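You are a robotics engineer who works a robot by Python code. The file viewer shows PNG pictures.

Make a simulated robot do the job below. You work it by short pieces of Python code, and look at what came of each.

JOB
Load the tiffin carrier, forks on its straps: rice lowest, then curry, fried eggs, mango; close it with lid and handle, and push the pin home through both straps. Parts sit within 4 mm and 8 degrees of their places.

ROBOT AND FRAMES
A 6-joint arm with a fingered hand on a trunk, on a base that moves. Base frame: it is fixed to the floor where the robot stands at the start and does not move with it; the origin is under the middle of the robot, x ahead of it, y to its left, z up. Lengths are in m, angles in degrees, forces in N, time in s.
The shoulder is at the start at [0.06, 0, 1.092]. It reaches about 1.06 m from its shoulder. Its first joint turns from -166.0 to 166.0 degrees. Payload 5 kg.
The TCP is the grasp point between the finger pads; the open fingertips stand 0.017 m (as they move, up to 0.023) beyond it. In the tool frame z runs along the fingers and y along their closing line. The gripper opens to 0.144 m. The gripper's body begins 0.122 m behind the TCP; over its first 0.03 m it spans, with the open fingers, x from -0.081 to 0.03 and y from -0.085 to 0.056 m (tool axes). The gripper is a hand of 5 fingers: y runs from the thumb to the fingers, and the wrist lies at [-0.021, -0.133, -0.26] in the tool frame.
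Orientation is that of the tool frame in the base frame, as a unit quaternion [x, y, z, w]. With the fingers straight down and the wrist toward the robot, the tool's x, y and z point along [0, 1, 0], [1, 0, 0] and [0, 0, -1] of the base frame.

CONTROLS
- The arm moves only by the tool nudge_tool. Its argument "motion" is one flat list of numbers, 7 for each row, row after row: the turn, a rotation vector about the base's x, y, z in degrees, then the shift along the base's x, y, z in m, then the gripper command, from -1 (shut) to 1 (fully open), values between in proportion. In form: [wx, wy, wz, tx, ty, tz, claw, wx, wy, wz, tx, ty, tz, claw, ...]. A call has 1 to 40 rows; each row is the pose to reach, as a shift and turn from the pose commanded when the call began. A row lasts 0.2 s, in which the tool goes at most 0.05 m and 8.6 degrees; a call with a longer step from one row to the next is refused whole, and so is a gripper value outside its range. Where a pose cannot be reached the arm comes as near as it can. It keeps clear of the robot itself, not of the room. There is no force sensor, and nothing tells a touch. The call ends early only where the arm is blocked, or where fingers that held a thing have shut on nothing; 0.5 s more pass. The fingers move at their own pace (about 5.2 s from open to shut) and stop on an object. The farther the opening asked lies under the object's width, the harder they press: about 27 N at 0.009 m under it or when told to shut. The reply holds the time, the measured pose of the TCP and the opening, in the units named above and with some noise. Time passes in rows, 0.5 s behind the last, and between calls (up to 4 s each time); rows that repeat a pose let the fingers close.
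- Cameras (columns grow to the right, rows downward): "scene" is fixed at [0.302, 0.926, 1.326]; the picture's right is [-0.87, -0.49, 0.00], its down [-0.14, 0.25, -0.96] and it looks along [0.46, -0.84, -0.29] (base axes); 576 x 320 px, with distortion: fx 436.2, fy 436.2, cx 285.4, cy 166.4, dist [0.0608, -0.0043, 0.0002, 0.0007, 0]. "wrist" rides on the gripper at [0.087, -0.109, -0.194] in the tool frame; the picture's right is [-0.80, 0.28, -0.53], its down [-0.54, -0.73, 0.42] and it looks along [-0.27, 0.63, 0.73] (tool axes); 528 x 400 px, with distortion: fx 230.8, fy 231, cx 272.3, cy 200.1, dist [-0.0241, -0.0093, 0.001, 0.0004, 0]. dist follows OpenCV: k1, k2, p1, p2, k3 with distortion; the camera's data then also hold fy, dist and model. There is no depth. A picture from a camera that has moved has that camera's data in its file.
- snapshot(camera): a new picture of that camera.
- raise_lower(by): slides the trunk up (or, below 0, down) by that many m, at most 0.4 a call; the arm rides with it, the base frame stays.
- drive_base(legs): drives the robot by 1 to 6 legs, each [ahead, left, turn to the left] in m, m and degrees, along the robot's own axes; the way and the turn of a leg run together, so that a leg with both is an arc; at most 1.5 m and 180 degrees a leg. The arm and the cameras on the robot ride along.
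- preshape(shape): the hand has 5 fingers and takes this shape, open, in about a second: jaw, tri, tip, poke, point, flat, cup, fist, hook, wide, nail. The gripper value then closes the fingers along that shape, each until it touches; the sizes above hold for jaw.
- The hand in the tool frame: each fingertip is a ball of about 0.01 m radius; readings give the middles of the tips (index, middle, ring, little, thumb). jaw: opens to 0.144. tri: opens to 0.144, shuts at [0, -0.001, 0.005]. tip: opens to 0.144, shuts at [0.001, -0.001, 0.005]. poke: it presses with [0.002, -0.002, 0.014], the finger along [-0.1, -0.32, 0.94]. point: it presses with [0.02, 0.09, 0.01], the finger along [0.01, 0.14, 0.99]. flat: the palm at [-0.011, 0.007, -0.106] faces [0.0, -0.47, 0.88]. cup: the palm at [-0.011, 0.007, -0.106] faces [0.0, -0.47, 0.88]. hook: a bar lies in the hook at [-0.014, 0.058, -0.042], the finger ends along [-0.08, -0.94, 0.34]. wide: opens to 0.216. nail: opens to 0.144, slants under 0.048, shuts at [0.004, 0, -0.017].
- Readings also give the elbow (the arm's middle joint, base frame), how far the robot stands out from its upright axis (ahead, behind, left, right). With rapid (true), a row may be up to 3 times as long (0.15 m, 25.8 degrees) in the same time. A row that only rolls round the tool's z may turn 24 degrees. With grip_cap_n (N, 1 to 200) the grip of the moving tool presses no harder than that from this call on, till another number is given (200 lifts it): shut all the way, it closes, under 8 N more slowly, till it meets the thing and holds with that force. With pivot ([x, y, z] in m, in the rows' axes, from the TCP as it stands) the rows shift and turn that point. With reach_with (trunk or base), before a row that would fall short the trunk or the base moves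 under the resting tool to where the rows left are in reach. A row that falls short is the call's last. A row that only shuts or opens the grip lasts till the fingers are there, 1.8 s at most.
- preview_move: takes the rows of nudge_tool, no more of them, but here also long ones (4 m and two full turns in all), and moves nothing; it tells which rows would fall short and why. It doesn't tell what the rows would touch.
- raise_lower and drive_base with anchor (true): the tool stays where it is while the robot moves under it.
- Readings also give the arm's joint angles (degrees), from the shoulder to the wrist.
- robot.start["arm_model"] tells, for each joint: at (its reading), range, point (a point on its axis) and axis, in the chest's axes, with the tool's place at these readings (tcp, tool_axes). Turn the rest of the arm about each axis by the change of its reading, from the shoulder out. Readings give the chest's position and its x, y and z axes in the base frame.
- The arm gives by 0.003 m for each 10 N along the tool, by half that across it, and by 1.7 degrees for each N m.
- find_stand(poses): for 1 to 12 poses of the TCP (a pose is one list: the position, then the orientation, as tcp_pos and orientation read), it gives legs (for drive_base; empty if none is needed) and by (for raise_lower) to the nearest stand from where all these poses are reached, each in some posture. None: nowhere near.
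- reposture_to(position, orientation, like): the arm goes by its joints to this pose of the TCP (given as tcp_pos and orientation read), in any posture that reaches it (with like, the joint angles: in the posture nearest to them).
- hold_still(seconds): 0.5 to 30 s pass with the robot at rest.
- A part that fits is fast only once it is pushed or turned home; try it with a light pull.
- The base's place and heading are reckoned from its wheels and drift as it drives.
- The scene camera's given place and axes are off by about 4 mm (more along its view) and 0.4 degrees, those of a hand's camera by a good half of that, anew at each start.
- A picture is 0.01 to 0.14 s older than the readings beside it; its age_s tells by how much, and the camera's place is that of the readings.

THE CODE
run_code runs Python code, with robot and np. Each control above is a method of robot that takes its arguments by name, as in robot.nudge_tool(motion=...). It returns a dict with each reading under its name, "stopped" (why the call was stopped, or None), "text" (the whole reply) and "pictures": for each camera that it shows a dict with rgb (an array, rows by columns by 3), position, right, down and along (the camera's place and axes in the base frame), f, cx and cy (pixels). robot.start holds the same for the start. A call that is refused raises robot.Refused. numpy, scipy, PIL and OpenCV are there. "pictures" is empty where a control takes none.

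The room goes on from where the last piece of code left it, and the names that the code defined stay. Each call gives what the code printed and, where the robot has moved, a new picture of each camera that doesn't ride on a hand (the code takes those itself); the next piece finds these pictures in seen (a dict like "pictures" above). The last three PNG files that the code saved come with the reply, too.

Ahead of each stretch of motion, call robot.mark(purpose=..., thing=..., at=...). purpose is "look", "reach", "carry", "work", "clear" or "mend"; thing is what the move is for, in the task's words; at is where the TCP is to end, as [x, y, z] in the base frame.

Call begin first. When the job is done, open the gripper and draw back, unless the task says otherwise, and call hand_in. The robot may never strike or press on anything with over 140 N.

Request:
begin()

```text
The code runs in /workdir/runs/start0.
t: 0.0
tcp_pos: [0.4572, -0.1315, 1.2408]
orientation: [0.707, 0.707, 0.0, 0.0]
finger_gap: 0.1437
shape: jaw
fingertips: [[0.0088, 0.0808, 0.0057], [-0.0158, 0.0818, 0.0058], [-0.0394, 0.0832, -0.0007], [-0.0604, 0.0796, -0.0259], [0.0003, -0.0828, 0.0029]]
joint angles: [30.0, -23.0, 0.0, 108.9, -0.6, 73.5, -54.7]
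elbow: [-0.0309, 0.0549, 1.4324]
trunk travel left (down, up): [-0.501, 0.089]
robot x, y, heading: [-0.0007, 0.0005, -0.0]
stands out: [0.565, 0.319, 0.319, 0.319]
chest position: [-0.0002, -0.0003, 1.0921]
chest axes: [[1.0, 0.0, -0.0002], [0.0, 1.0, -0.0002], [0.0002, 0.0002, 1.0]]
at 0 s; pictures: scene
```

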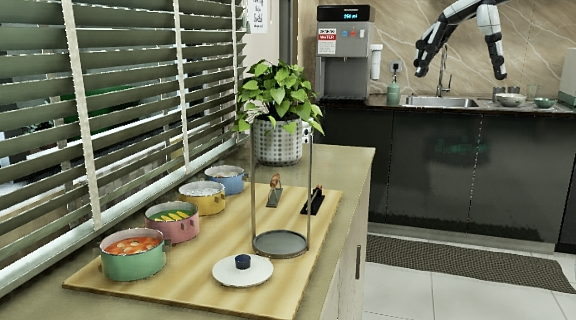

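```python
import cv2, json
from PIL import Image
print({k:v for k,v in robot.start.items() if k not in('pictures','text')})
s=robot.snapshot(camera='scene'); w=robot.snapshot(camera='wrist')
print(s.keys())
S=s['pictures']['scene']; W=w['pictures']['wrist']
for p in (S,W): print({k:v for k,v in p.items() if k!='rgb'})
def save(p,name,box=None,k=3):
    im=Image.fromarray(p['rgb'] if isinstance(p,dict) else p)
    if box: im=im.crop(box)
    im=im.resize((int(im.width*k),int(im.height*k)),Image.BICUBIC); im.save(name)
save(S,'s.png',(40,100,380,320),4); save(W,'w.png',None,2)
```

```text
{'stopped': None, 't': 0.0, 'tcp_pos': [0.4572, -0.1315, 1.2408], 'orientation': [0.707, 0.707, 0.0, 0.0], 'finger_gap': 0.1437, 'shape': 'jaw', 'fingertips': [[0.0088, 0.0808, 0.0057], [-0.0158, 0.0818, 0.0058], [-0.0394, 0.0832, -0.0007], [-0.0604, 0.0796, -0.0259], [0.0003, -0.0828, 0.0029]], 'joint angles': [30.0, -23.0, 0.0, 108.9, -0.6, 73.5, -54.7], 'elbow': [-0.0309, 0.0549, 1.4324], 'trunk travel left (down, up)': [-0.501, 0.089], 'robot x, y, heading': [-0.0007, 0.0005, -0.0], 'stands out': [0.565, 0.319, 0.319, 0.319], 'chest position': [-0.0002, -0.0003, 1.0921], 'chest axes': [[1.0, 0.0, -0.0002], [0.0, 1.0, -0.0002], [0.0002, 0.0002, 1.0]], 'arm_model': {'at': [30.01, -23.02, 0.0, 108.91, -0.65, 73.55, -54.75], 'range': [[-164.0, 164.0], [-84.0, 118.0], [0.0, 0.0], [2.0, 147.0], [-164.0, 164.0], [-164.0, 164.0], [-172.0, 172.0]], 'point': [[0.0598, -0.0002, -0.1714], [0.0598, -0.0002, 0.0003], [0.0239, 0.0205, 0.0979], [-0.0288, 0.0509, 0.3411], [0.0821, -0.0132, 0.3896], [0.3231, -0.1524, 0.4096], [0.3652, -0.1524, 0.3537]], 'axis': [[0.0002, 0.0002, -1.0], [0.5002, 0.8659, 0.0002], [0.0, 0.0, 0.0], [0.5002, 0.8659, 0.0002], [0.8637, -0.4989, 0.0718], [0.8657, 0.4999, 0.0263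], [0.602, 0.0001, -0.7985]], 'slides': [False, False, False, False, False, False, False], 'tcp': [0.4564, -0.1311, 0.1494], 'tool_axes': [[0.0, 1.0, 0.0001], [1.0, 0.0, 0.0002], [0.0002, 0.0001, -1.0]]}}
dict_keys(['stopped', 'text', 'taken', 'pictures'])
{'position': array([0.302, 0.926, 1.326]), 'right': array([-0.8743, -0.4855,  0.    ]), 'down': array([-0.1401,  0.2523, -0.9575]), 'along': array([ 0.4648, -0.8371, -0.2886]), 'f': 436.2, 'cx': 285.4, 'cy': 166.4, 'fy': 436.2, 'dist': array([ 0.0608, -0.0043,  0.0002,  0.0007,  0.    ]), 'model': 'radial', 'age_s': 0.131}
{'position': array([ 0.3481, -0.044 ,  1.4326]), 'right': array([ 0.2839, -0.7968,  0.5335]), 'down': array([-0.7263, -0.5419, -0.4229]), 'along': array([ 0.626 , -0.2674, -0.7326]), 'f': 230.8, 'cx': 272.3, 'cy': 200.1, 'fy': 231.0, 'dist': array([-0.0241, -0.0093,  0.001 ,  0.0004,  0.    ]), 'model': 'radial', 'age_s': 0.125}
at 0 s; pictures: s.png, w.png
```

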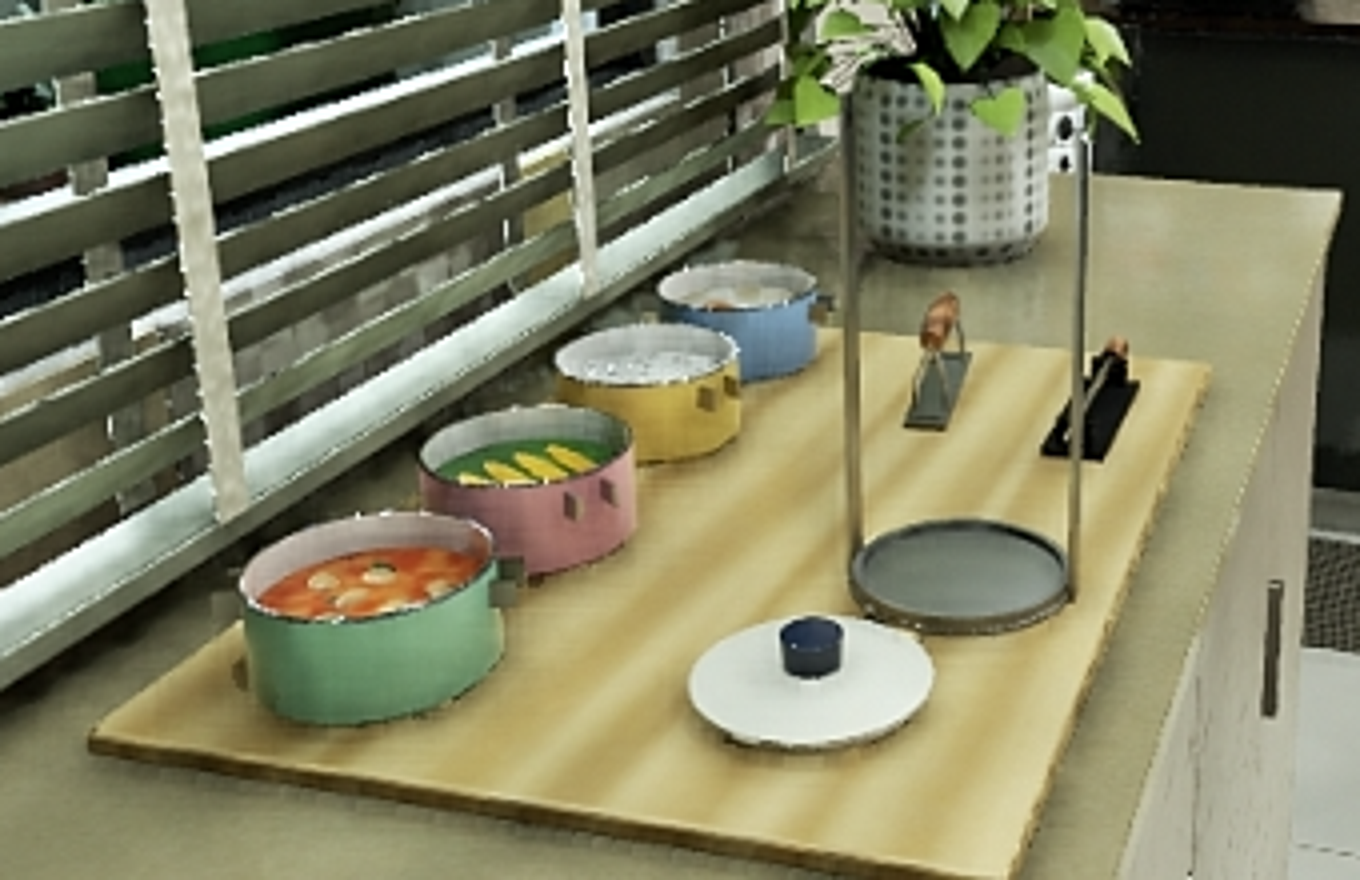

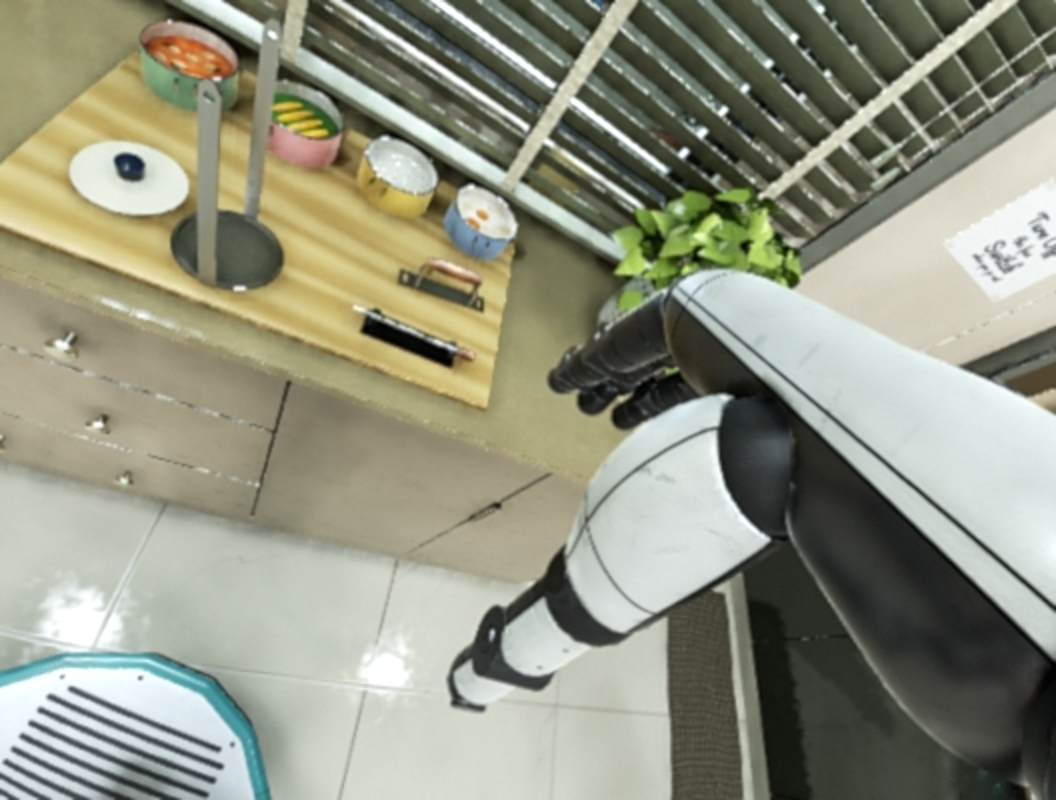

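```python
def snap(cam,n=8):
    ps=[robot.snapshot(camera=cam)['pictures'][cam] for _ in range(n)]
    p=dict(ps[-1]); p['rgb']=np.clip(np.mean([q['rgb'].astype(float) for q in ps],0)+.5,0,255).astype(np.uint8)
    for k in('position','right','down','along'): p[k]=np.mean([np.array(q[k],float) for q in ps],0)
    p['sd']=np.std([q['position'] for q in ps],0)
    p['isd']=np.std([q['rgb'].astype(float) for q in ps],0).mean()
    return p
S0=snap('scene',12); W0=snap('wrist',12)
print(W0['sd'],W0['isd'],S0['isd'],W0['position'])
print(robot.snapshot(camera='wrist')['text'], robot.snapshot(camera='wrist')['taken'])
from PIL import ImageDraw
def zoom(p,name,box,k=8,step=10,pts=None,lines=None):
    x0,y0,x1,y1=box
    im=Image.fromarray(p['rgb']).crop(box).resize((int((x1-x0)*k),int((y1-y0)*k)),Image.BICUBIC)
    d=ImageDraw.Draw(im)
    f=lambda u,v:((u-x0+.5)*k,(v-y0+.5)*k)
    if step:
      for u in range((x0//step+1)*step,x1,step):
        X=f(u,0)[0]; d.line([(X,0),(X,8)],fill=(255,0,0)); d.text((X+2,8),str(u),fill=(255,0,0))
      for v in range((y0//step+1)*step,y1,step):
        Y=f(0,v)[1]; d.line([(0,Y),(8,Y)],fill=(255,0,0)); d.text((10,Y-5),str(v),fill=(255,0,0))
    if pts is not None:
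        for q in pts:
            X,Y=f(*q); d.ellipse([X-1.5,Y-1.5,X+1.5,Y+1.5],fill=(255,0,255))
    if lines is not None:
        for L in lines: d.line([f(*q) for q in L],fill=(0,255,255),width=1)
    im.save(name)
zoom(W0,'a.png',(20,0,180,155),7)
zoom(W0,'b.png',(160,55,280,200),8)
zoom(S0,'c.png',(235,110,345,270),7)
```

```text
[0.0000000e+00 6.9388939e-18 4.4408921e-16] 6.352850267985679 0.7162611740544883 [ 0.3481 -0.044   1.4326]
taken
at 0 s; pictures: a.png, b.png, c.png
```

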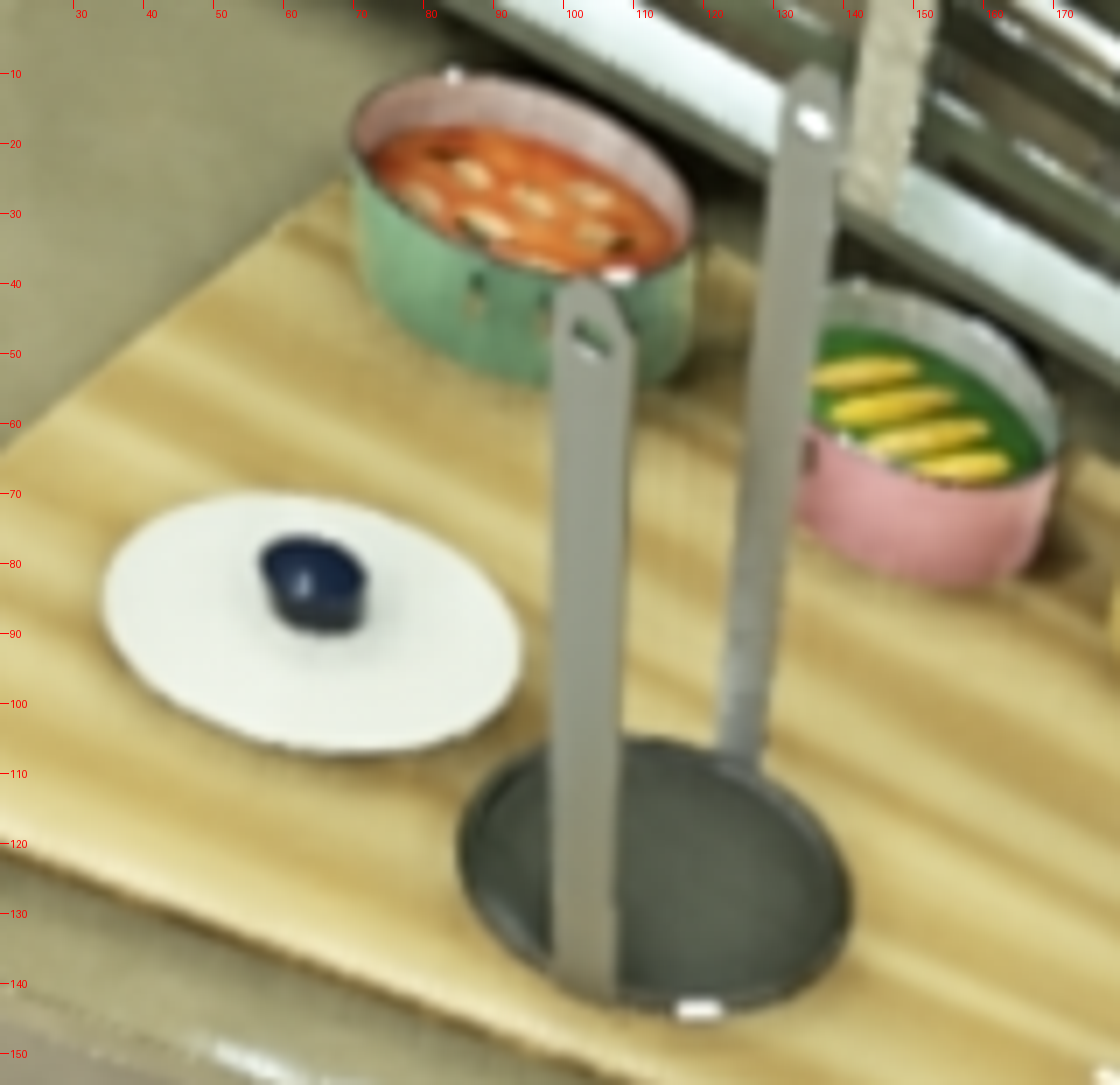

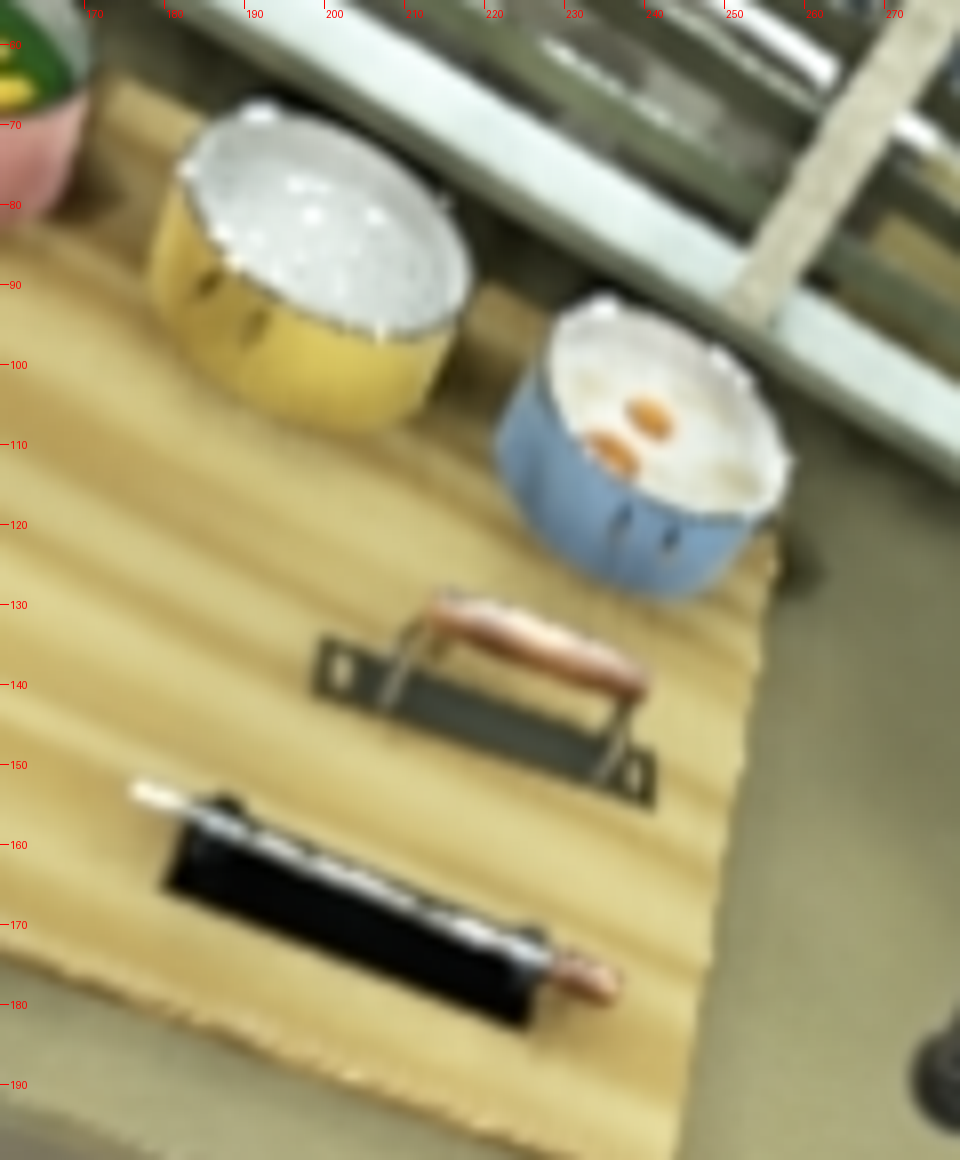

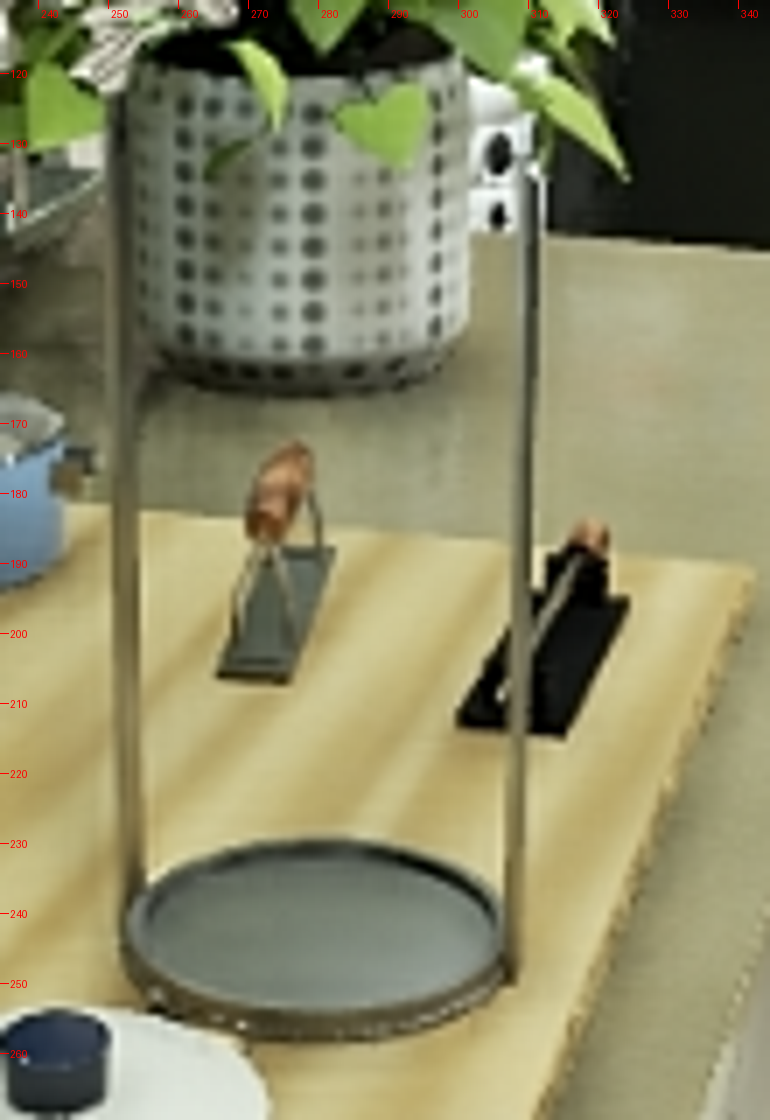

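```python
from scipy.spatial.transform import Rotation as Rot
from scipy.optimize import least_squares
np.set_printoptions(precision=4,suppress=True,linewidth=160)
def camR(p):
    M=np.array([p['right'],p['down'],p['along']],float); U,_,V=np.linalg.svd(M); return U@V
def Kof(p): return np.array([[p['f'],0,p['cx']],[0,p['fy'],p['cy']],[0,0,1.]])
def proj(p,X):
    X=np.asarray(X,float); c=(X.reshape(-1,3)-p['position'])@camR(p).T
    x=c[:,0]/c[:,2]; y=c[:,1]/c[:,2]; k1,k2,p1,p2,k3=p['dist']; r2=x*x+y*y
    g=1+k1*r2+k2*r2*r2+k3*r2**3
    u=(x*g+2*p1*x*y+p2*(r2+2*x*x))*p['f']+p['cx']; v=(y*g+p1*(r2+2*y*y)+2*p2*x*y)*p['fy']+p['cy']
    o=np.stack([u,v],1); return o[0] if X.ndim==1 else o
def ray(p,uv):
    n=cv2.undistortPoints(np.array([[uv]],float),Kof(p),np.array(p['dist'],float))[0,0]
    d=camR(p).T@np.array([n[0],n[1],1]); return d/np.linalg.norm(d)
def onz(p,uv,z):
    d=ray(p,uv); return p['position']+d*(z-p['position'][2])/d[2]
def tri(*obs):
    A=np.zeros((3,3));b=np.zeros(3)
    for p,uv in obs:
        d=ray(p,uv);M=np.eye(3)-np.outer(d,d);A+=M;b+=M@p['position']
    X=np.linalg.solve(A,b); return X,np.array([proj(p,X)-uv for p,uv in obs]).ravel().round(1)
for n,a,b in [('knob',(242.8,257),(64.3,81.5)),('base',(280,242),(113,124.5)),('board near right',(342.5,191),(243.5,203.5)),('board far left',(62,283.5),(68,25)),
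 ('handle c1',(275.8,207),(198.3,141)),('h c2',(265.5,206),(199.6,134)),('h c3',(282.5,187.8),(241.3,155.5)),('grip a',(272,184.5),(213.5,131)),('grip b',(277,174.5),(240,140.5)),
 ('pin tip',(306,209),(176,153)),('pin head',(319.5,185.5),(236.5,178)),('rest1',(315,214.8),(179.7,165.3)),('rest2',(324.5,195),(225.5,183)),
 ('near strap foot',(307.5,249),(103,140)),('far foot',(253.5,238),(125.3,109)),('curry',(131.6,241),(94,24.5)),('mango',(171,211),(149,54)),('rice',(201.3,188),(200.3,82.5)),('egg',(224,171),(243,105.5))]:
    print(n,*tri((S0,a),(W0,b)))
zoom(S0,'c.png',(85,190,215,290),9)
zoom(S0,'d.png',(165,155,265,225),12)
zoom(S0,'e.png',(235,90,335,160),12)
```

```text
knob [0.7172 0.3374 0.9371] [ 0.3  0.3  0.1 -0.3]
base [0.7098 0.2119 0.9131] [ 0.7  0.6  0.4 -0.7]
board near right [ 0.7231 -0.1585  0.9081] [-0.6 -0.5 -0.4  0.7]
board far left [0.9417 0.5264 0.9016] [ 8.4 10.1  2.3 -7.8]
handle c1 [0.8217 0.0406 0.9098] [-0.1 -0.1 -0.1  0.1]
h c2 [0.8461 0.0503 0.9111] [-0.1 -0.1 -0.   0.1]
h c3 [ 0.8718 -0.0837  0.9134] [ 0.1  0.1  0.  -0.1]
grip a [0.8433 0.0199 0.9585] [ 0.4  0.4  0.2 -0.5]
grip b [ 0.8722 -0.0543  0.9607] [ 0.1  0.1  0.1 -0.2]
pin tip [0.7273 0.0593 0.9297] [-0. -0. -0.  0.]
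pin head [ 0.7676 -0.1032  0.9327] [-0.2 -0.2 -0.1  0.2]
rest1 [0.7149 0.0365 0.9095] [-0.3 -0.3 -0.2  0.3]
rest2 [ 0.7447 -0.0858  0.9151] [-0.3 -0.2 -0.2  0.3]
near strap foot [0.6569 0.1986 0.9079] [-1.1 -0.9 -0.7  1.1]
far foot [0.7684 0.2236 0.9139] [ 0.3  0.3  0.2 -0.4]
curry [0.9057 0.4208 0.9609] [ 0.2  0.2  0.1 -0.2]
mango [0.9394 0.2826 0.9626] [ 0.2  0.3  0.1 -0.3]
rice [0.9763 0.1376 0.9629] [ 0.3  0.4  0.2 -0.4]
egg [ 1.0115 -0.001   0.9648] [-0.1 -0.1 -0.   0.1]
at 0 s; pictures: c.png, d.png, e.png
```

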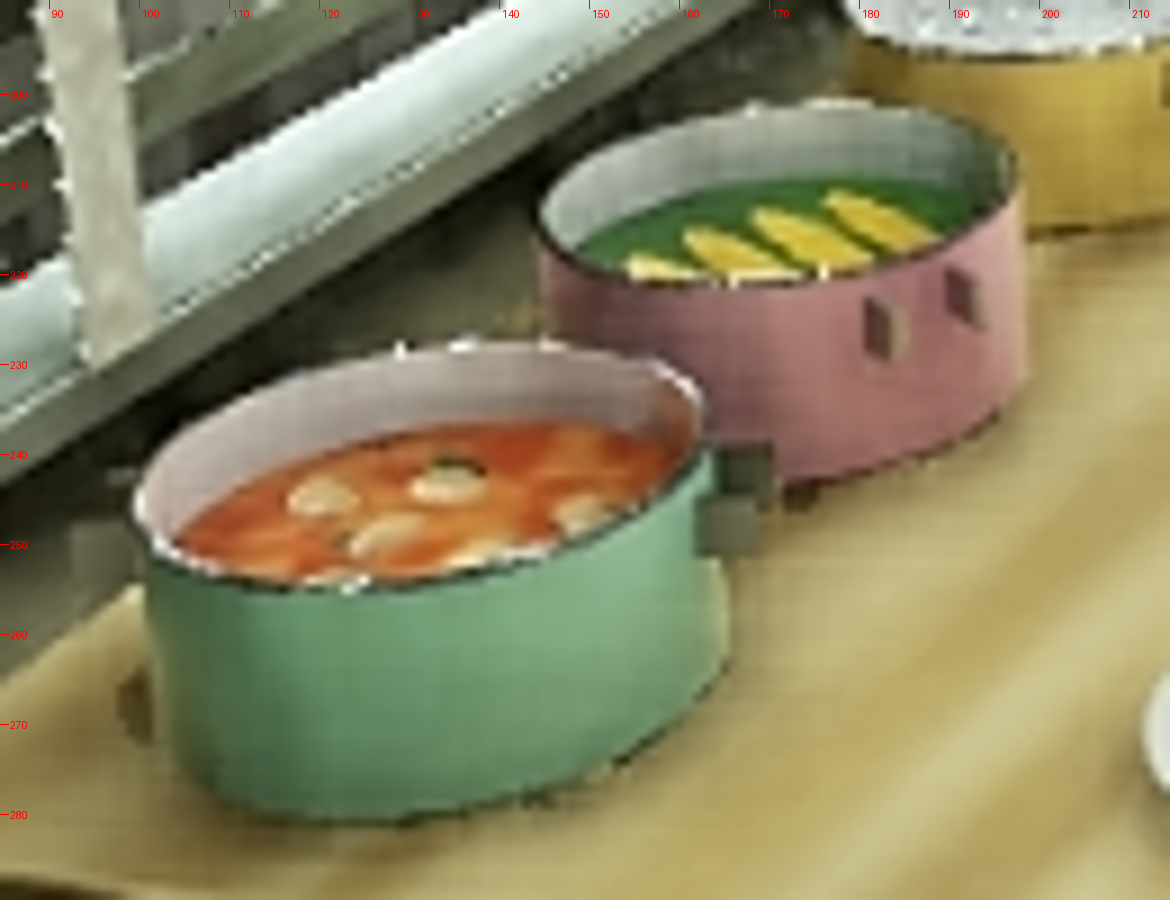

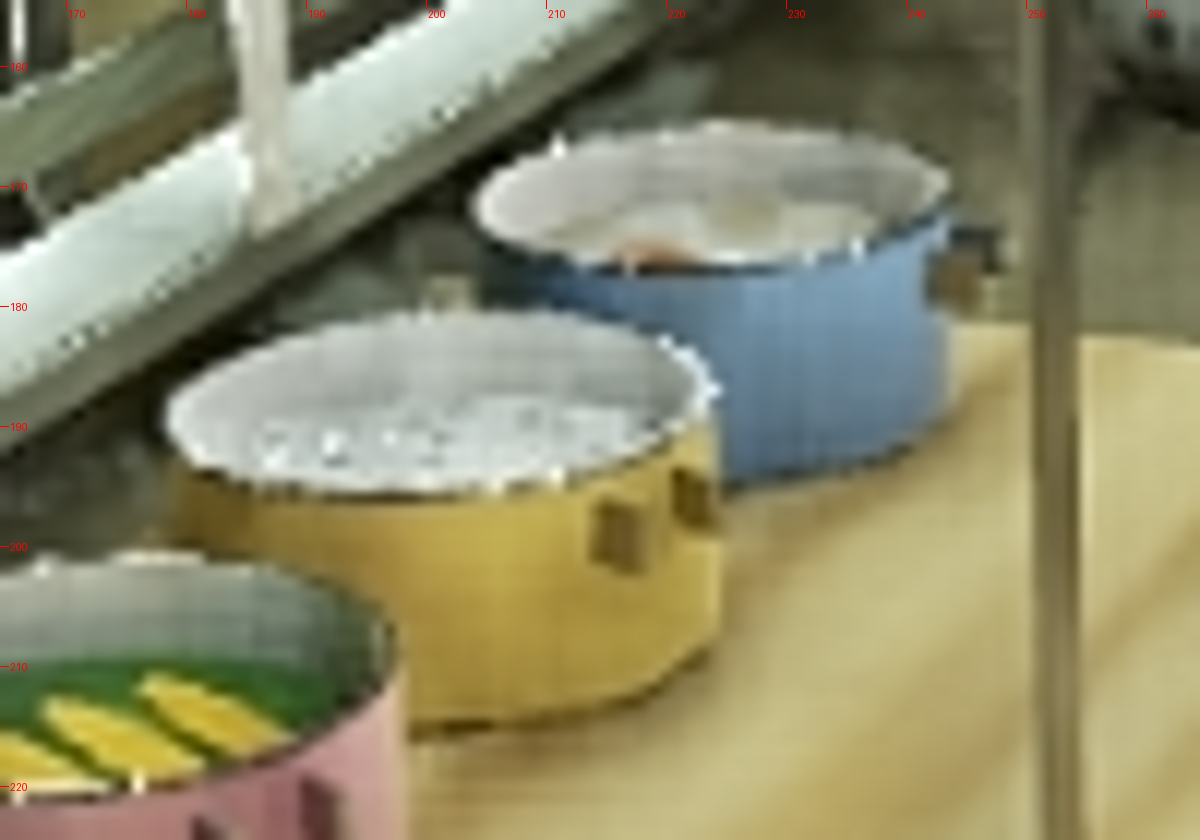

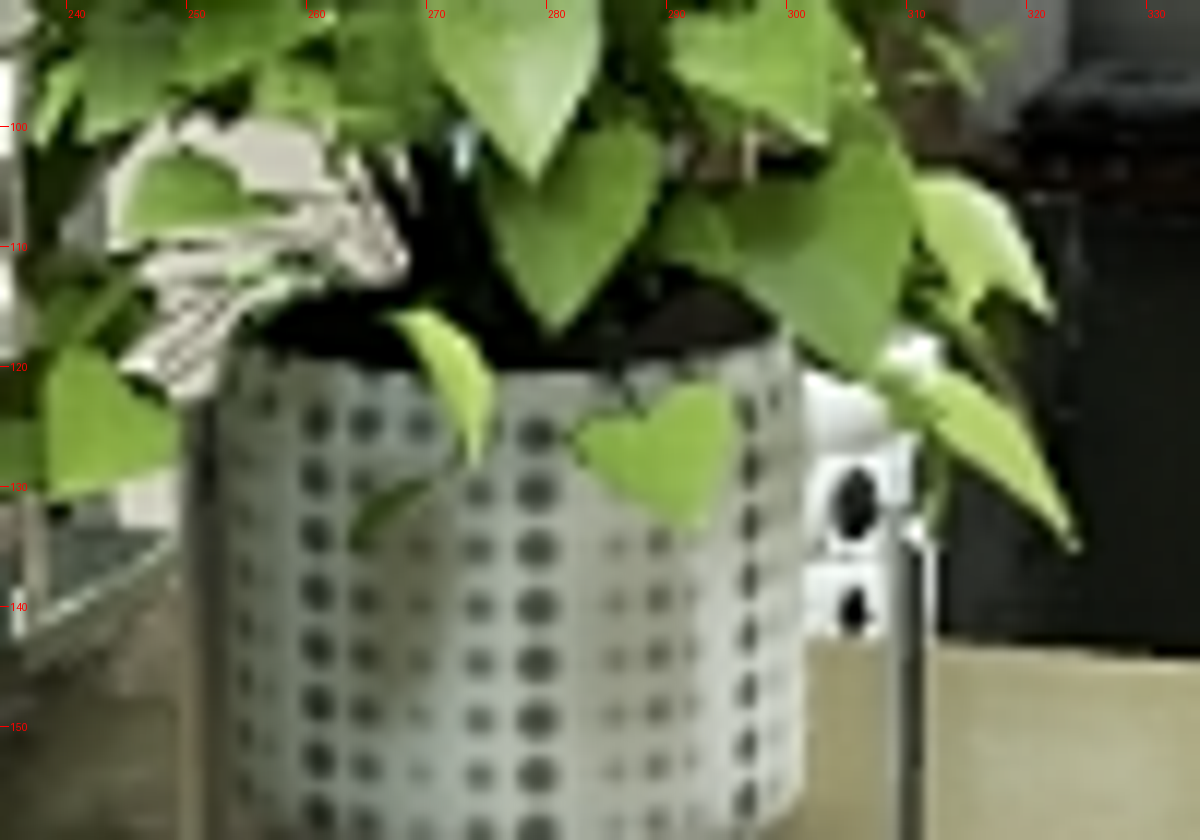

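```python
from scipy.ndimage import map_coordinates, gaussian_filter
def circ(c,r,n=72,a0=0,a1=360):
    a=np.radians(np.linspace(a0,a1,n)); return np.c_[c[0]+r*np.cos(a),c[1]+r*np.sin(a),np.full(n,c[2])]
def fitc(obs,x0,fix={}):
    x0=np.array(x0,float)
    for k,v in fix.items(): x0[k]=v
    fr=[i for i in range(4) if i not in fix]
    def res(y):
        x=x0.copy(); x[fr]=y; o=[]
        for p,pts in obs:
            C=proj(p,circ(x[:3],x[3],361)); T=np.diff(C,axis=0); T/=np.linalg.norm(T,axis=1)[:,None]; M=(C[1:]+C[:-1])/2
            for q in pts:
                i=np.argmin(((M-q)**2).sum(1)); d=q-M[i]; o.append(d[0]*T[i,1]-d[1]*T[i,0])
        return np.array(o)
    r=least_squares(res,x0[fr],diff_step=1e-4,x_scale=0.01,loss='soft_l1',f_scale=.5); x=x0.copy(); x[fr]=r.x
    return x,np.sqrt(np.mean(r.fun**2)).round(2)
def Z(box,k,pts): return [np.array([box[0]+X/k-.5,box[1]+Y/k-.5]) for X,Y in pts]
cS=Z((85,190),9,[(133,505),(200,420),(300,375),(400,348),(500,340),(600,350),(680,377),(708,425),(660,500),(560,550),(450,578),(330,590),(230,582),(160,555)])
cW=Z((20,0),7,[(352,135),(390,88),(460,73),(550,88),(640,140),(692,215),(670,265),(530,270),(440,238),(370,180)])
mS=Z((85,190),9,[(535,215),(580,165),(680,122),(820,100),(930,110),(1015,160),(980,225),(880,268),(740,288),(620,280),(560,255)])
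mW=Z((20,0),7,[(850,282),(930,295),(1010,345),(1058,425),(1040,472),(970,487),(890,470),(820,430)])
rS=Z((165,155),12,[(165,420),(220,365),(340,325),(480,308),(610,320),(700,355),(715,395),(650,450),(530,485),(390,497),(270,488),(190,460)])
rW=Z((160,55),8,[(183,170),(210,125),(280,108),(370,140),(445,205),(472,275),(440,328),(370,337),(290,308),(215,240)])
eS=Z((165,155),12,[(472,205),(520,165),(620,132),(740,120),(860,132),(948,180),(900,232),(790,265),(660,273),(550,257)])
eW=Z((160,55),8,[(547,360),(570,312),(630,300),(710,345),(775,420),(787,480),(750,517),(680,512),(610,472),(560,410)])
T={}
for n,a,b,x in[('curry',cS,cW,(.9057,.4208)),('mango',mS,mW,(.939,.283)),('rice',rS,rW,(.976,.138)),('egg',eS,eW,(1.011,0))]:
    T[n],e=fitc([(S0,a),(W0,b)],[*x,.963,.053]); print(n,T[n],e)
bS=Z((235,110),7,[(150,882),(220,848),(320,836),(420,850),(490,885),(490,965),(420,1000),(320,1012),(220,1000),(150,970),(122,925)])
bW=Z((20,0),7,[(457,850),(490,775),(550,742),(660,738),(800,805),(853,900),(820,975)])
B,e=fitc([(S0,bS),(W0,bW)],[.712,.212,.916,.056]);print('base',B,e)
lW=Z((20,0),7,[(103,600),(150,520),(260,491),(400,517),(490,580),(523,655),(480,727),(360,752),(230,728),(140,670)])
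lS=Z((40,100),4,[(688,685),(720,640),(770,621),(860,618),(915,642),(934,678),(905,722),(820,747),(740,738)])
L,e=fitc([(S0,lS),(W0,lW)],[.717,.337,.916,.053]);print('lid',L,e)
print('near top',*tri((S0,(310,127)),(W0,(103,39.3))))
print('far top',*tri((S0,(251.3,122.5)),(W0,(136.3,8.8))))
print('near hole',*tri((S0,(310,133)),(W0,(104,47.7))))
# forks
def fork(p,uvs,c,z):
    P=[onz(p,u,z) for u in uvs]
    return [(np.degrees(np.arctan2(*(q-c[:3])[[1,0]])).round(1),np.hypot(*(q-c[:3])[:2]).round(4)) for q in P]
for n,a,b in [('rice',Z((165,155),12,[(620,537),(697,500)]),Z((160,55),8,[(205,292),(255,327)])),('egg',Z((165,155),12,[(955,280),(975,252)]),Z((160,55),8,[(622,527),(668,548)])),('curry',Z((85,190),9,[(727,525),(745,470)]),Z((20,0),7,[(477,295),(545,315)]))]:
    for u,v in zip(a,b):
        X,e=tri((S0,u),(W0,v)); d=X-T[n][:3]; print(n,X,e,np.degrees(np.arctan2(-d[1],-d[0])).round(1),np.hypot(*d[:2]).round(4))
print(fork(S0,Z((85,190),9,[(885,332),(967,298)]),T['mango'],.949))
```

```text
curry [0.907  0.419  0.9616 0.0554] 0.32
mango [0.9404 0.2807 0.9631 0.0561] 0.32
rice [0.9781 0.1356 0.9635 0.0559] 0.28
egg [ 1.0122 -0.0023  0.9649  0.0552] 0.32
base [0.7121 0.21   0.9156 0.0575] 0.33
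lid [0.719  0.3393 0.9147 0.0567] 0.51
near top [0.6542 0.1966 1.16  ] [-0.1 -0.1 -0.1  0.1]
far top [0.7675 0.2246 1.1625] [-0.  -0.  -0.   0.1]
near hole [0.6546 0.1947 1.1476] [ 0.1  0.1  0.1 -0.2]
rice [0.9202 0.1519 0.9485] [ 0.3  0.4  0.2 -0.4] -15.7 0.0601
rice [0.9176 0.1307 0.9504] [ 0.1  0.2  0.1 -0.2] 4.6 0.0607
egg [ 0.9529 -0.0134  0.9499] [ 0.1  0.2  0.1 -0.2] 10.6 0.0604
egg [ 0.9599 -0.0323  0.95  ] [ 0.2  0.3  0.1 -0.2] 29.8 0.0602
curry [0.8516 0.3933 0.9484] [-0.1 -0.1 -0.   0.1] 24.8 0.061
curry [0.863  0.3755 0.9496] [ 0.2  0.2  0.1 -0.2] 44.7 0.0618
[(np.float64(153.9), np.float64(0.0603)), (np.float64(177.0), np.float64(0.0581))]
at 0 s; pictures: none, as the robot has not moved
```

```python
R0=Rot.from_quat(robot.start['orientation']).as_matrix(); P0=np.array(robot.start['tcp_pos'])
def t2w(X,P=P0,R=R0): return np.asarray(X,float)@R.T+P
lines=[]
for y in np.arange(-.1,.101,.02): lines.append(proj(S0,t2w([[0.02,y,-.16],[0.02,y,0.0]])))
for z in np.arange(-.16,.001,.02): lines.append(proj(S0,t2w([[0.02,-.1,z],[0.02,.1,z]])))
zoom(S0,'a.png',(400,0,530,95),10,lines=lines,pts=proj(S0,t2w(robot.start['fingertips'])))
zoom(S0,'b.png',(400,0,530,95),10)
def strapline(phi,y=0,d=.059):
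    h=np.linspace(-.04,.21,26); f=np.radians(phi); return np.c_[-d*np.sin(f)+h*np.cos(f),np.full(26,y),-d*np.cos(f)-h*np.sin(f)]
zoom(W0,'c.png',(0,0,528,400),2.5,50,lines=[proj(W0,t2w(strapline(f))) for f in(25,35,45)],pts=proj(W0,t2w(robot.start['fingertips'])))
```

```text
at 0 s; pictures: a.png, b.png, c.png
```

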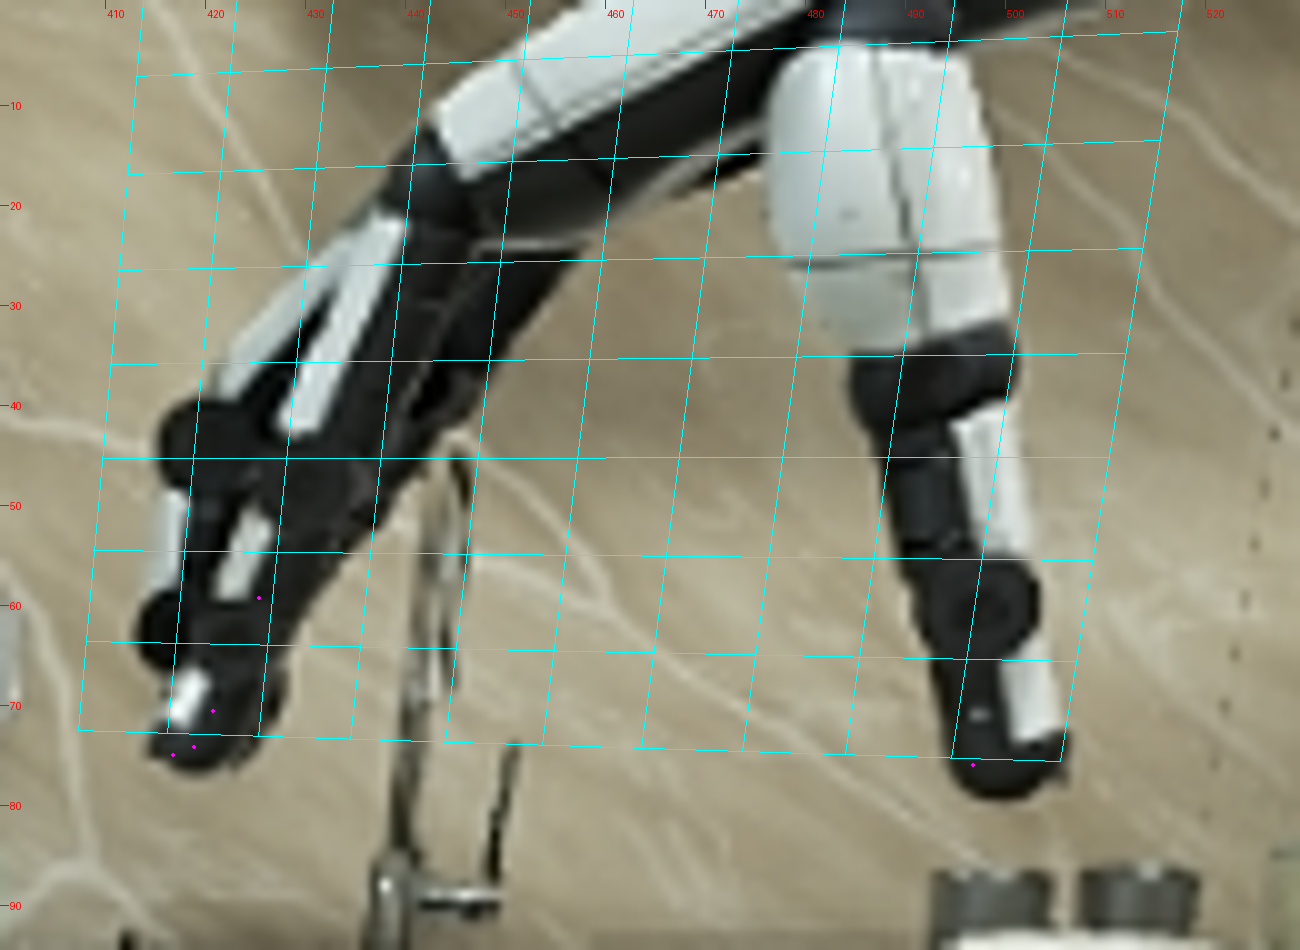

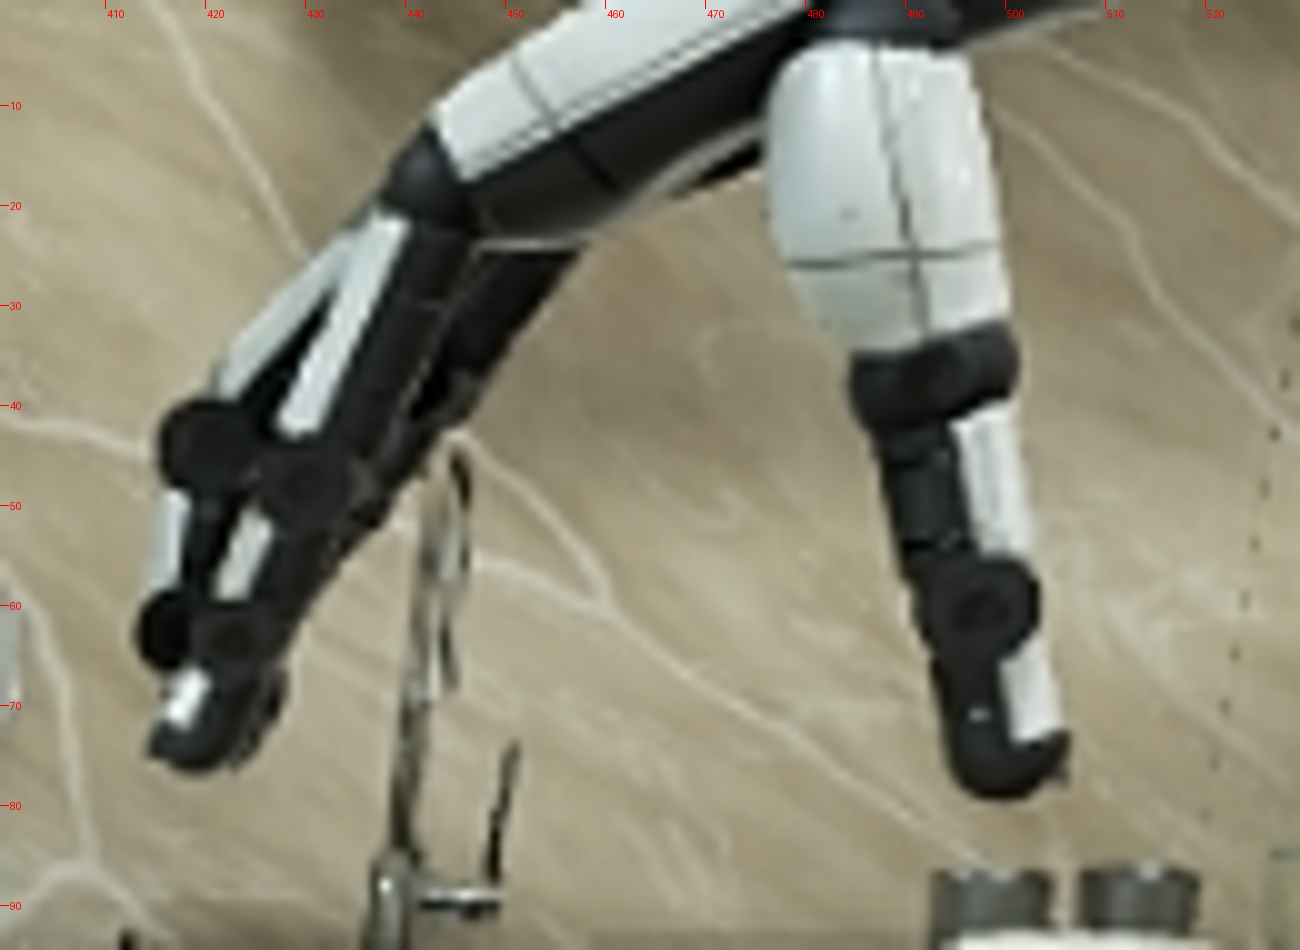

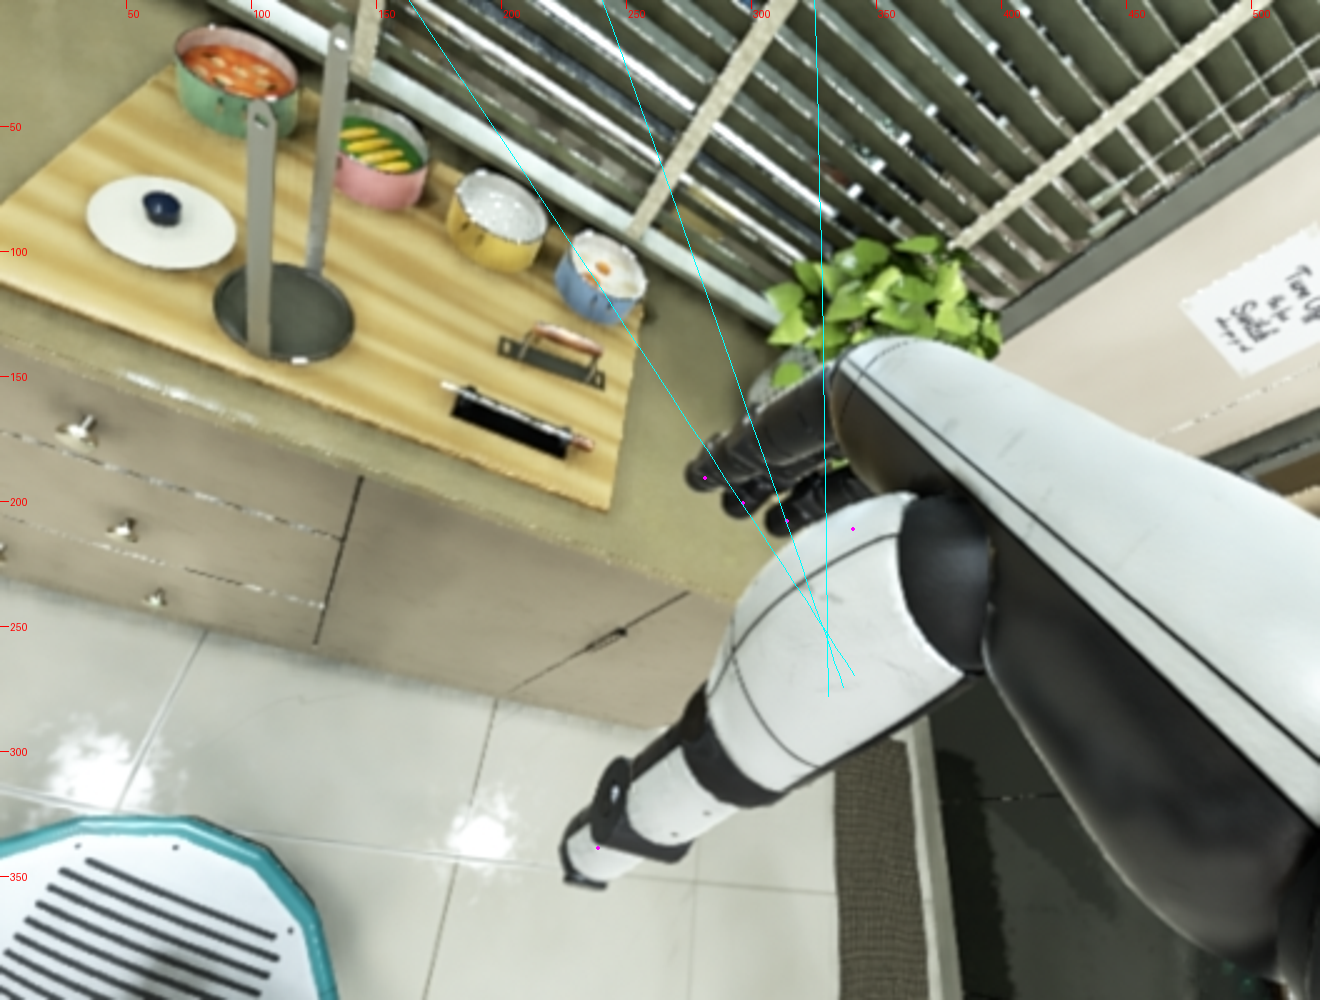

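```python
AM=robot.start['arm_model']; q0=np.array(AM['at']); PT=np.array(AM['point']); AX=np.array(AM['axis']); RG=np.array(AM['range'])
def fk(q):
    R=np.eye(3); t=np.zeros(3); pts=[]; axs=[]
    for i in range(7):
        pts.append(R@PT[i]+t); axs.append(R@AX[i])
        if i==2: continue
        Ri=Rot.from_rotvec(AX[i]/np.linalg.norm(AX[i])*np.radians(q[i]-q0[i])).as_matrix()
        t=t+R@(PT[i]-Ri@PT[i]); R=R@Ri
    return R@np.array(AM['tcp'])+t, R@np.array(AM['tool_axes']).T, np.array(pts), np.array(axs)
FR=[0,1,3,4,5,6]
def ik(P,R,chest,qi=q0):
    def res(y):
        q=np.zeros(7); q[FR]=y; p,r,_,_=fk(q)
        return np.r_[p+chest-P,.3*Rot.from_matrix(r@R.T).as_rotvec()]
    r=least_squares(res,np.clip(np.array(qi)[FR],RG[FR,0]+.1,RG[FR,1]-.1),bounds=(RG[FR,0],RG[FR,1])); q=np.zeros(7); q[FR]=r.x
    return q,np.linalg.norm(r.fun)
def Rz(a): return Rot.from_euler('z',a,degrees=True).as_matrix()
def Rside(th,phi):
    f=np.radians(phi); z=np.array([np.cos(f),0,-np.sin(f)]); y=np.array([0,-1.,0]); return Rz(th)@np.c_[np.cross(y,z),y,z]
straps=np.array([[x,y,z] for x,y in((.6545,.196),(.7675,.2245)) for z in np.linspace(.91,1.162,30)])
def segd(a,b,X):
    t=np.clip((X-a)@(b-a)/((b-a)@(b-a)),0,1); return np.linalg.norm(X-a-t[:,None]*(b-a),axis=1).min()
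keys=[('rice',[.978,.136,.955],Rside(-17.5,41)),('riceup',[.93,.16,1.24],Rside(-12,41)),('top',[.712,.21,1.23],Rside(2,41)),('low',[.712,.21,.958],Rside(2,41)),('curry',[.907,.419,.955],Rside(22,41)),('egg',[1.012,-.002,.955],Rside(26,43)),
('eggtop',[.712,.21,1.23],Rside(20,43)),('egglow',[.712,.21,1.06],Rside(20,43)),('mango',[.94,.281,.955],Rside(-12,41)),('lid',[.719,.339,.935],Rside(14,90)),('lidtop',[.712,.21,1.2],Rside(14,90)),('handle',[.858,-.017,.96],Rside(104,90)),('handletop',[.712,.21,1.23],Rside(14,90)),('pin',[.764,-.09,.935],Rside(104,90)),('pinin',[.49,.155,1.15],Rside(14,90))]
for chest in ([.07,.28,1.092],[.1,.28,1.092],[.1,.28,1.17]):
    print(chest); chest=np.array(chest); q=q0
    for n,P,R in keys:
        q,e=ik(np.array(P),R,chest,q); _,_,pts,ax=fk(q); pts=pts+chest
        print('  %-9s'%n,q.round(0),round(e,4),'fore %.3f hand %.3f'%(segd(pts[4],pts[5],straps),segd(pts[5],pts[5]+.14*ax[6],straps)))
for uv in [(0,135),(145,188),(275,235)]:
    X=onz(W0,uv,.9); print(X,X[:2]@[np.cos(.244),np.sin(.244)])
print(tri((S0,(97,229)),(W0,(145,31))),tri((S0,(187,172)),(W0,(253,95))))
```

```text
[0.07, 0.28, 1.092]
  rice      [ -4.  54.   0.  64. 129. -67.   6.] 0.0 fore 0.098 hand 0.091
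  riceup    [ -5.  30.   0.  63. 145. -76. -19.] 0.0 fore 0.258 hand 0.167
  top       [ -9. -12.   0. 116. 135. -59. -20.] 0.0 fore 0.306 hand 0.175
  low       [ -9.  12.   0. 134.  91. -50.  36.] 0.0 fore 0.211 hand 0.091
  curry     [-19.  35.   0.  98.  96. -41.  14.] 0.0 fore 0.252 hand 0.193
  egg       [21. 53.  0. 65. 13.  6. 44.] 0.0 fore 0.121 hand 0.196
  eggtop    [  2. -17.   0. 119. -51.  34. 104.] 0.0 fore 0.300 hand 0.172
  egglow    [   2.   -6.    0.  135. -105.   23.  168.] 0.0 fore 0.202 hand 0.077
  mango     [-16.  48.   0.  75. -89.  71. 155.] 0.0 fore 0.224 hand 0.144
  lid       [-19.  28.   0.  95. -63.  79.  92.] 0.0 fore 0.261 hand 0.177
  lidtop    [ -6.  14.   0.  77. -68. 102.  52.] 0.0 fore 0.328 hand 0.196
  handle    [ 30.  49.   0.  57.  17.  59. -76.] 0.0 fore 0.220 hand 0.278
  handletop [ -6.  14.   0.  72. -71. 107.  47.] 0.0 fore 0.354 hand 0.225
  pin       [ 40.  43.   0.  70.  24.  58. -91.] 0.0 fore 0.293 hand 0.326
  pinin     [  0. -23.   0. 122. -63.  89.  58.] 0.0 fore 0.340 hand 0.240
[0.1, 0.28, 1.092]
  rice      [ -4.  49.   0.  74. 126. -65.  10.] 0.0 fore 0.098 hand 0.091
  riceup    [ -5.  25.   0.  71. 143. -75. -17.] 0.0 fore 0.258 hand 0.167
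  top       [ -9. -17.   0. 120. 136. -60. -20.] 0.0 fore 0.306 hand 0.175
  low       [ -9.   8.   0. 139.  90. -51.  38.] 0.0 fore 0.211 hand 0.091
  curry     [-20.  32.   0. 104.  94. -42.  18.] 0.0 fore 0.251 hand 0.193
  egg       [22. 48.  0. 73. 56.  3.  1.] 0.0 fore 0.123 hand 0.197
  eggtop    [  3. -22.   0. 123. -50.  35. 102.] 0.0 fore 0.300 hand 0.172
  egglow    [   3.  -11.    0.  140. -105.   23.  168.] 0.0 fore 0.202 hand 0.077
  mango     [-16.  44.   0.  82. -90.  70. 159.] 0.0 fore 0.223 hand 0.144
  lid       [-20.  24.   0. 101. -63.  78.  95.] 0.0 fore 0.261 hand 0.177
  lidtop    [ -6.   8.   0.  84. -68. 101.  54.] 0.0 fore 0.329 hand 0.196
  handle    [ 31.  44.   0.  66.  20.  56. -79.] 0.0 fore 0.223 hand 0.278
  handletop [ -6.   9.   0.  79. -70. 105.  49.] 0.0 fore 0.355 hand 0.225
  pin       [ 41.  39.   0.  77.  26.  57. -94.] 0.0 fore 0.292 hand 0.326
  pinin     [  0. -29.   0. 126. -64.  91.  56.] 0.0 fore 0.340 hand 0.240
[0.1, 0.28, 1.17]
  rice      [ -4.  56.   0.  73. 121. -63.  17.] 0.0 fore 0.098 hand 0.091
  riceup    [ -5.  26.   0.  80. 136. -68.  -9.] 0.0 fore 0.258 hand 0.167
  top       [ -9. -14.   0. 129. 125. -54.  -8.] 0.0 fore 0.306 hand 0.175
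  low       [ -9.  21.   0. 139.  80. -56.  56.] 0.0 fore 0.211 hand 0.091
  curry     [-20.  40.   0. 103.  84. -44.  32.] 0.0 fore 0.253 hand 0.193
  egg       [ 22.  55.   0.  73. -21.  -6.  84.] 0.0 fore 0.131 hand 0.196
  eggtop    [  3. -19.   0. 132. -66.  26. 124.] 0.0 fore 0.300 hand 0.172
  egglow    [   1.   -3.    0.  139. -109.   26.  172.] 0.0321 fore 0.204 hand 0.071
  mango     [-16.  51.   0.  82. -94.  67. 168.] 0.0 fore 0.223 hand 0.144
  lid       [-20.  31.   0. 103. -63.  70. 105.] 0.0 fore 0.261 hand 0.177
  lidtop    [ -6.   9.   0.  94. -64.  89.  65.] 0.0 fore 0.329 hand 0.196
  handle    [  31.   48.    0.   69. -127.  -49.  122.] 0.0 fore 0.237 hand 0.278
  handletop [ -6.   8.   0.  90. -66.  94.  61.] 0.0 fore 0.356 hand 0.225
  pin       [  41.   45.    0.   79. -120.  -50.  106.] 0.0 fore 0.302 hand 0.325
  pinin     [  54.  -34.    0.  147. -138.  -37.  172.] 0.1943 fore 0.424 hand 0.328
[0.5507 0.3339 0.9   ] 0.6150735477951573
[0.616  0.0644 0.9   ] 0.6133369345899391
[ 0.6983 -0.2857  0.9   ] 0.6085964683056304
(array([1.0604, 0.3748, 0.931 ]), array([ 0.4,  0.6,  0.2, -0.5])) (array([ 1.1457, -0.0027,  0.9381]), array([ 0.5,  0.9,  0.4, -0.7]))
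at 0 s; pictures: none, as the robot has not moved
```

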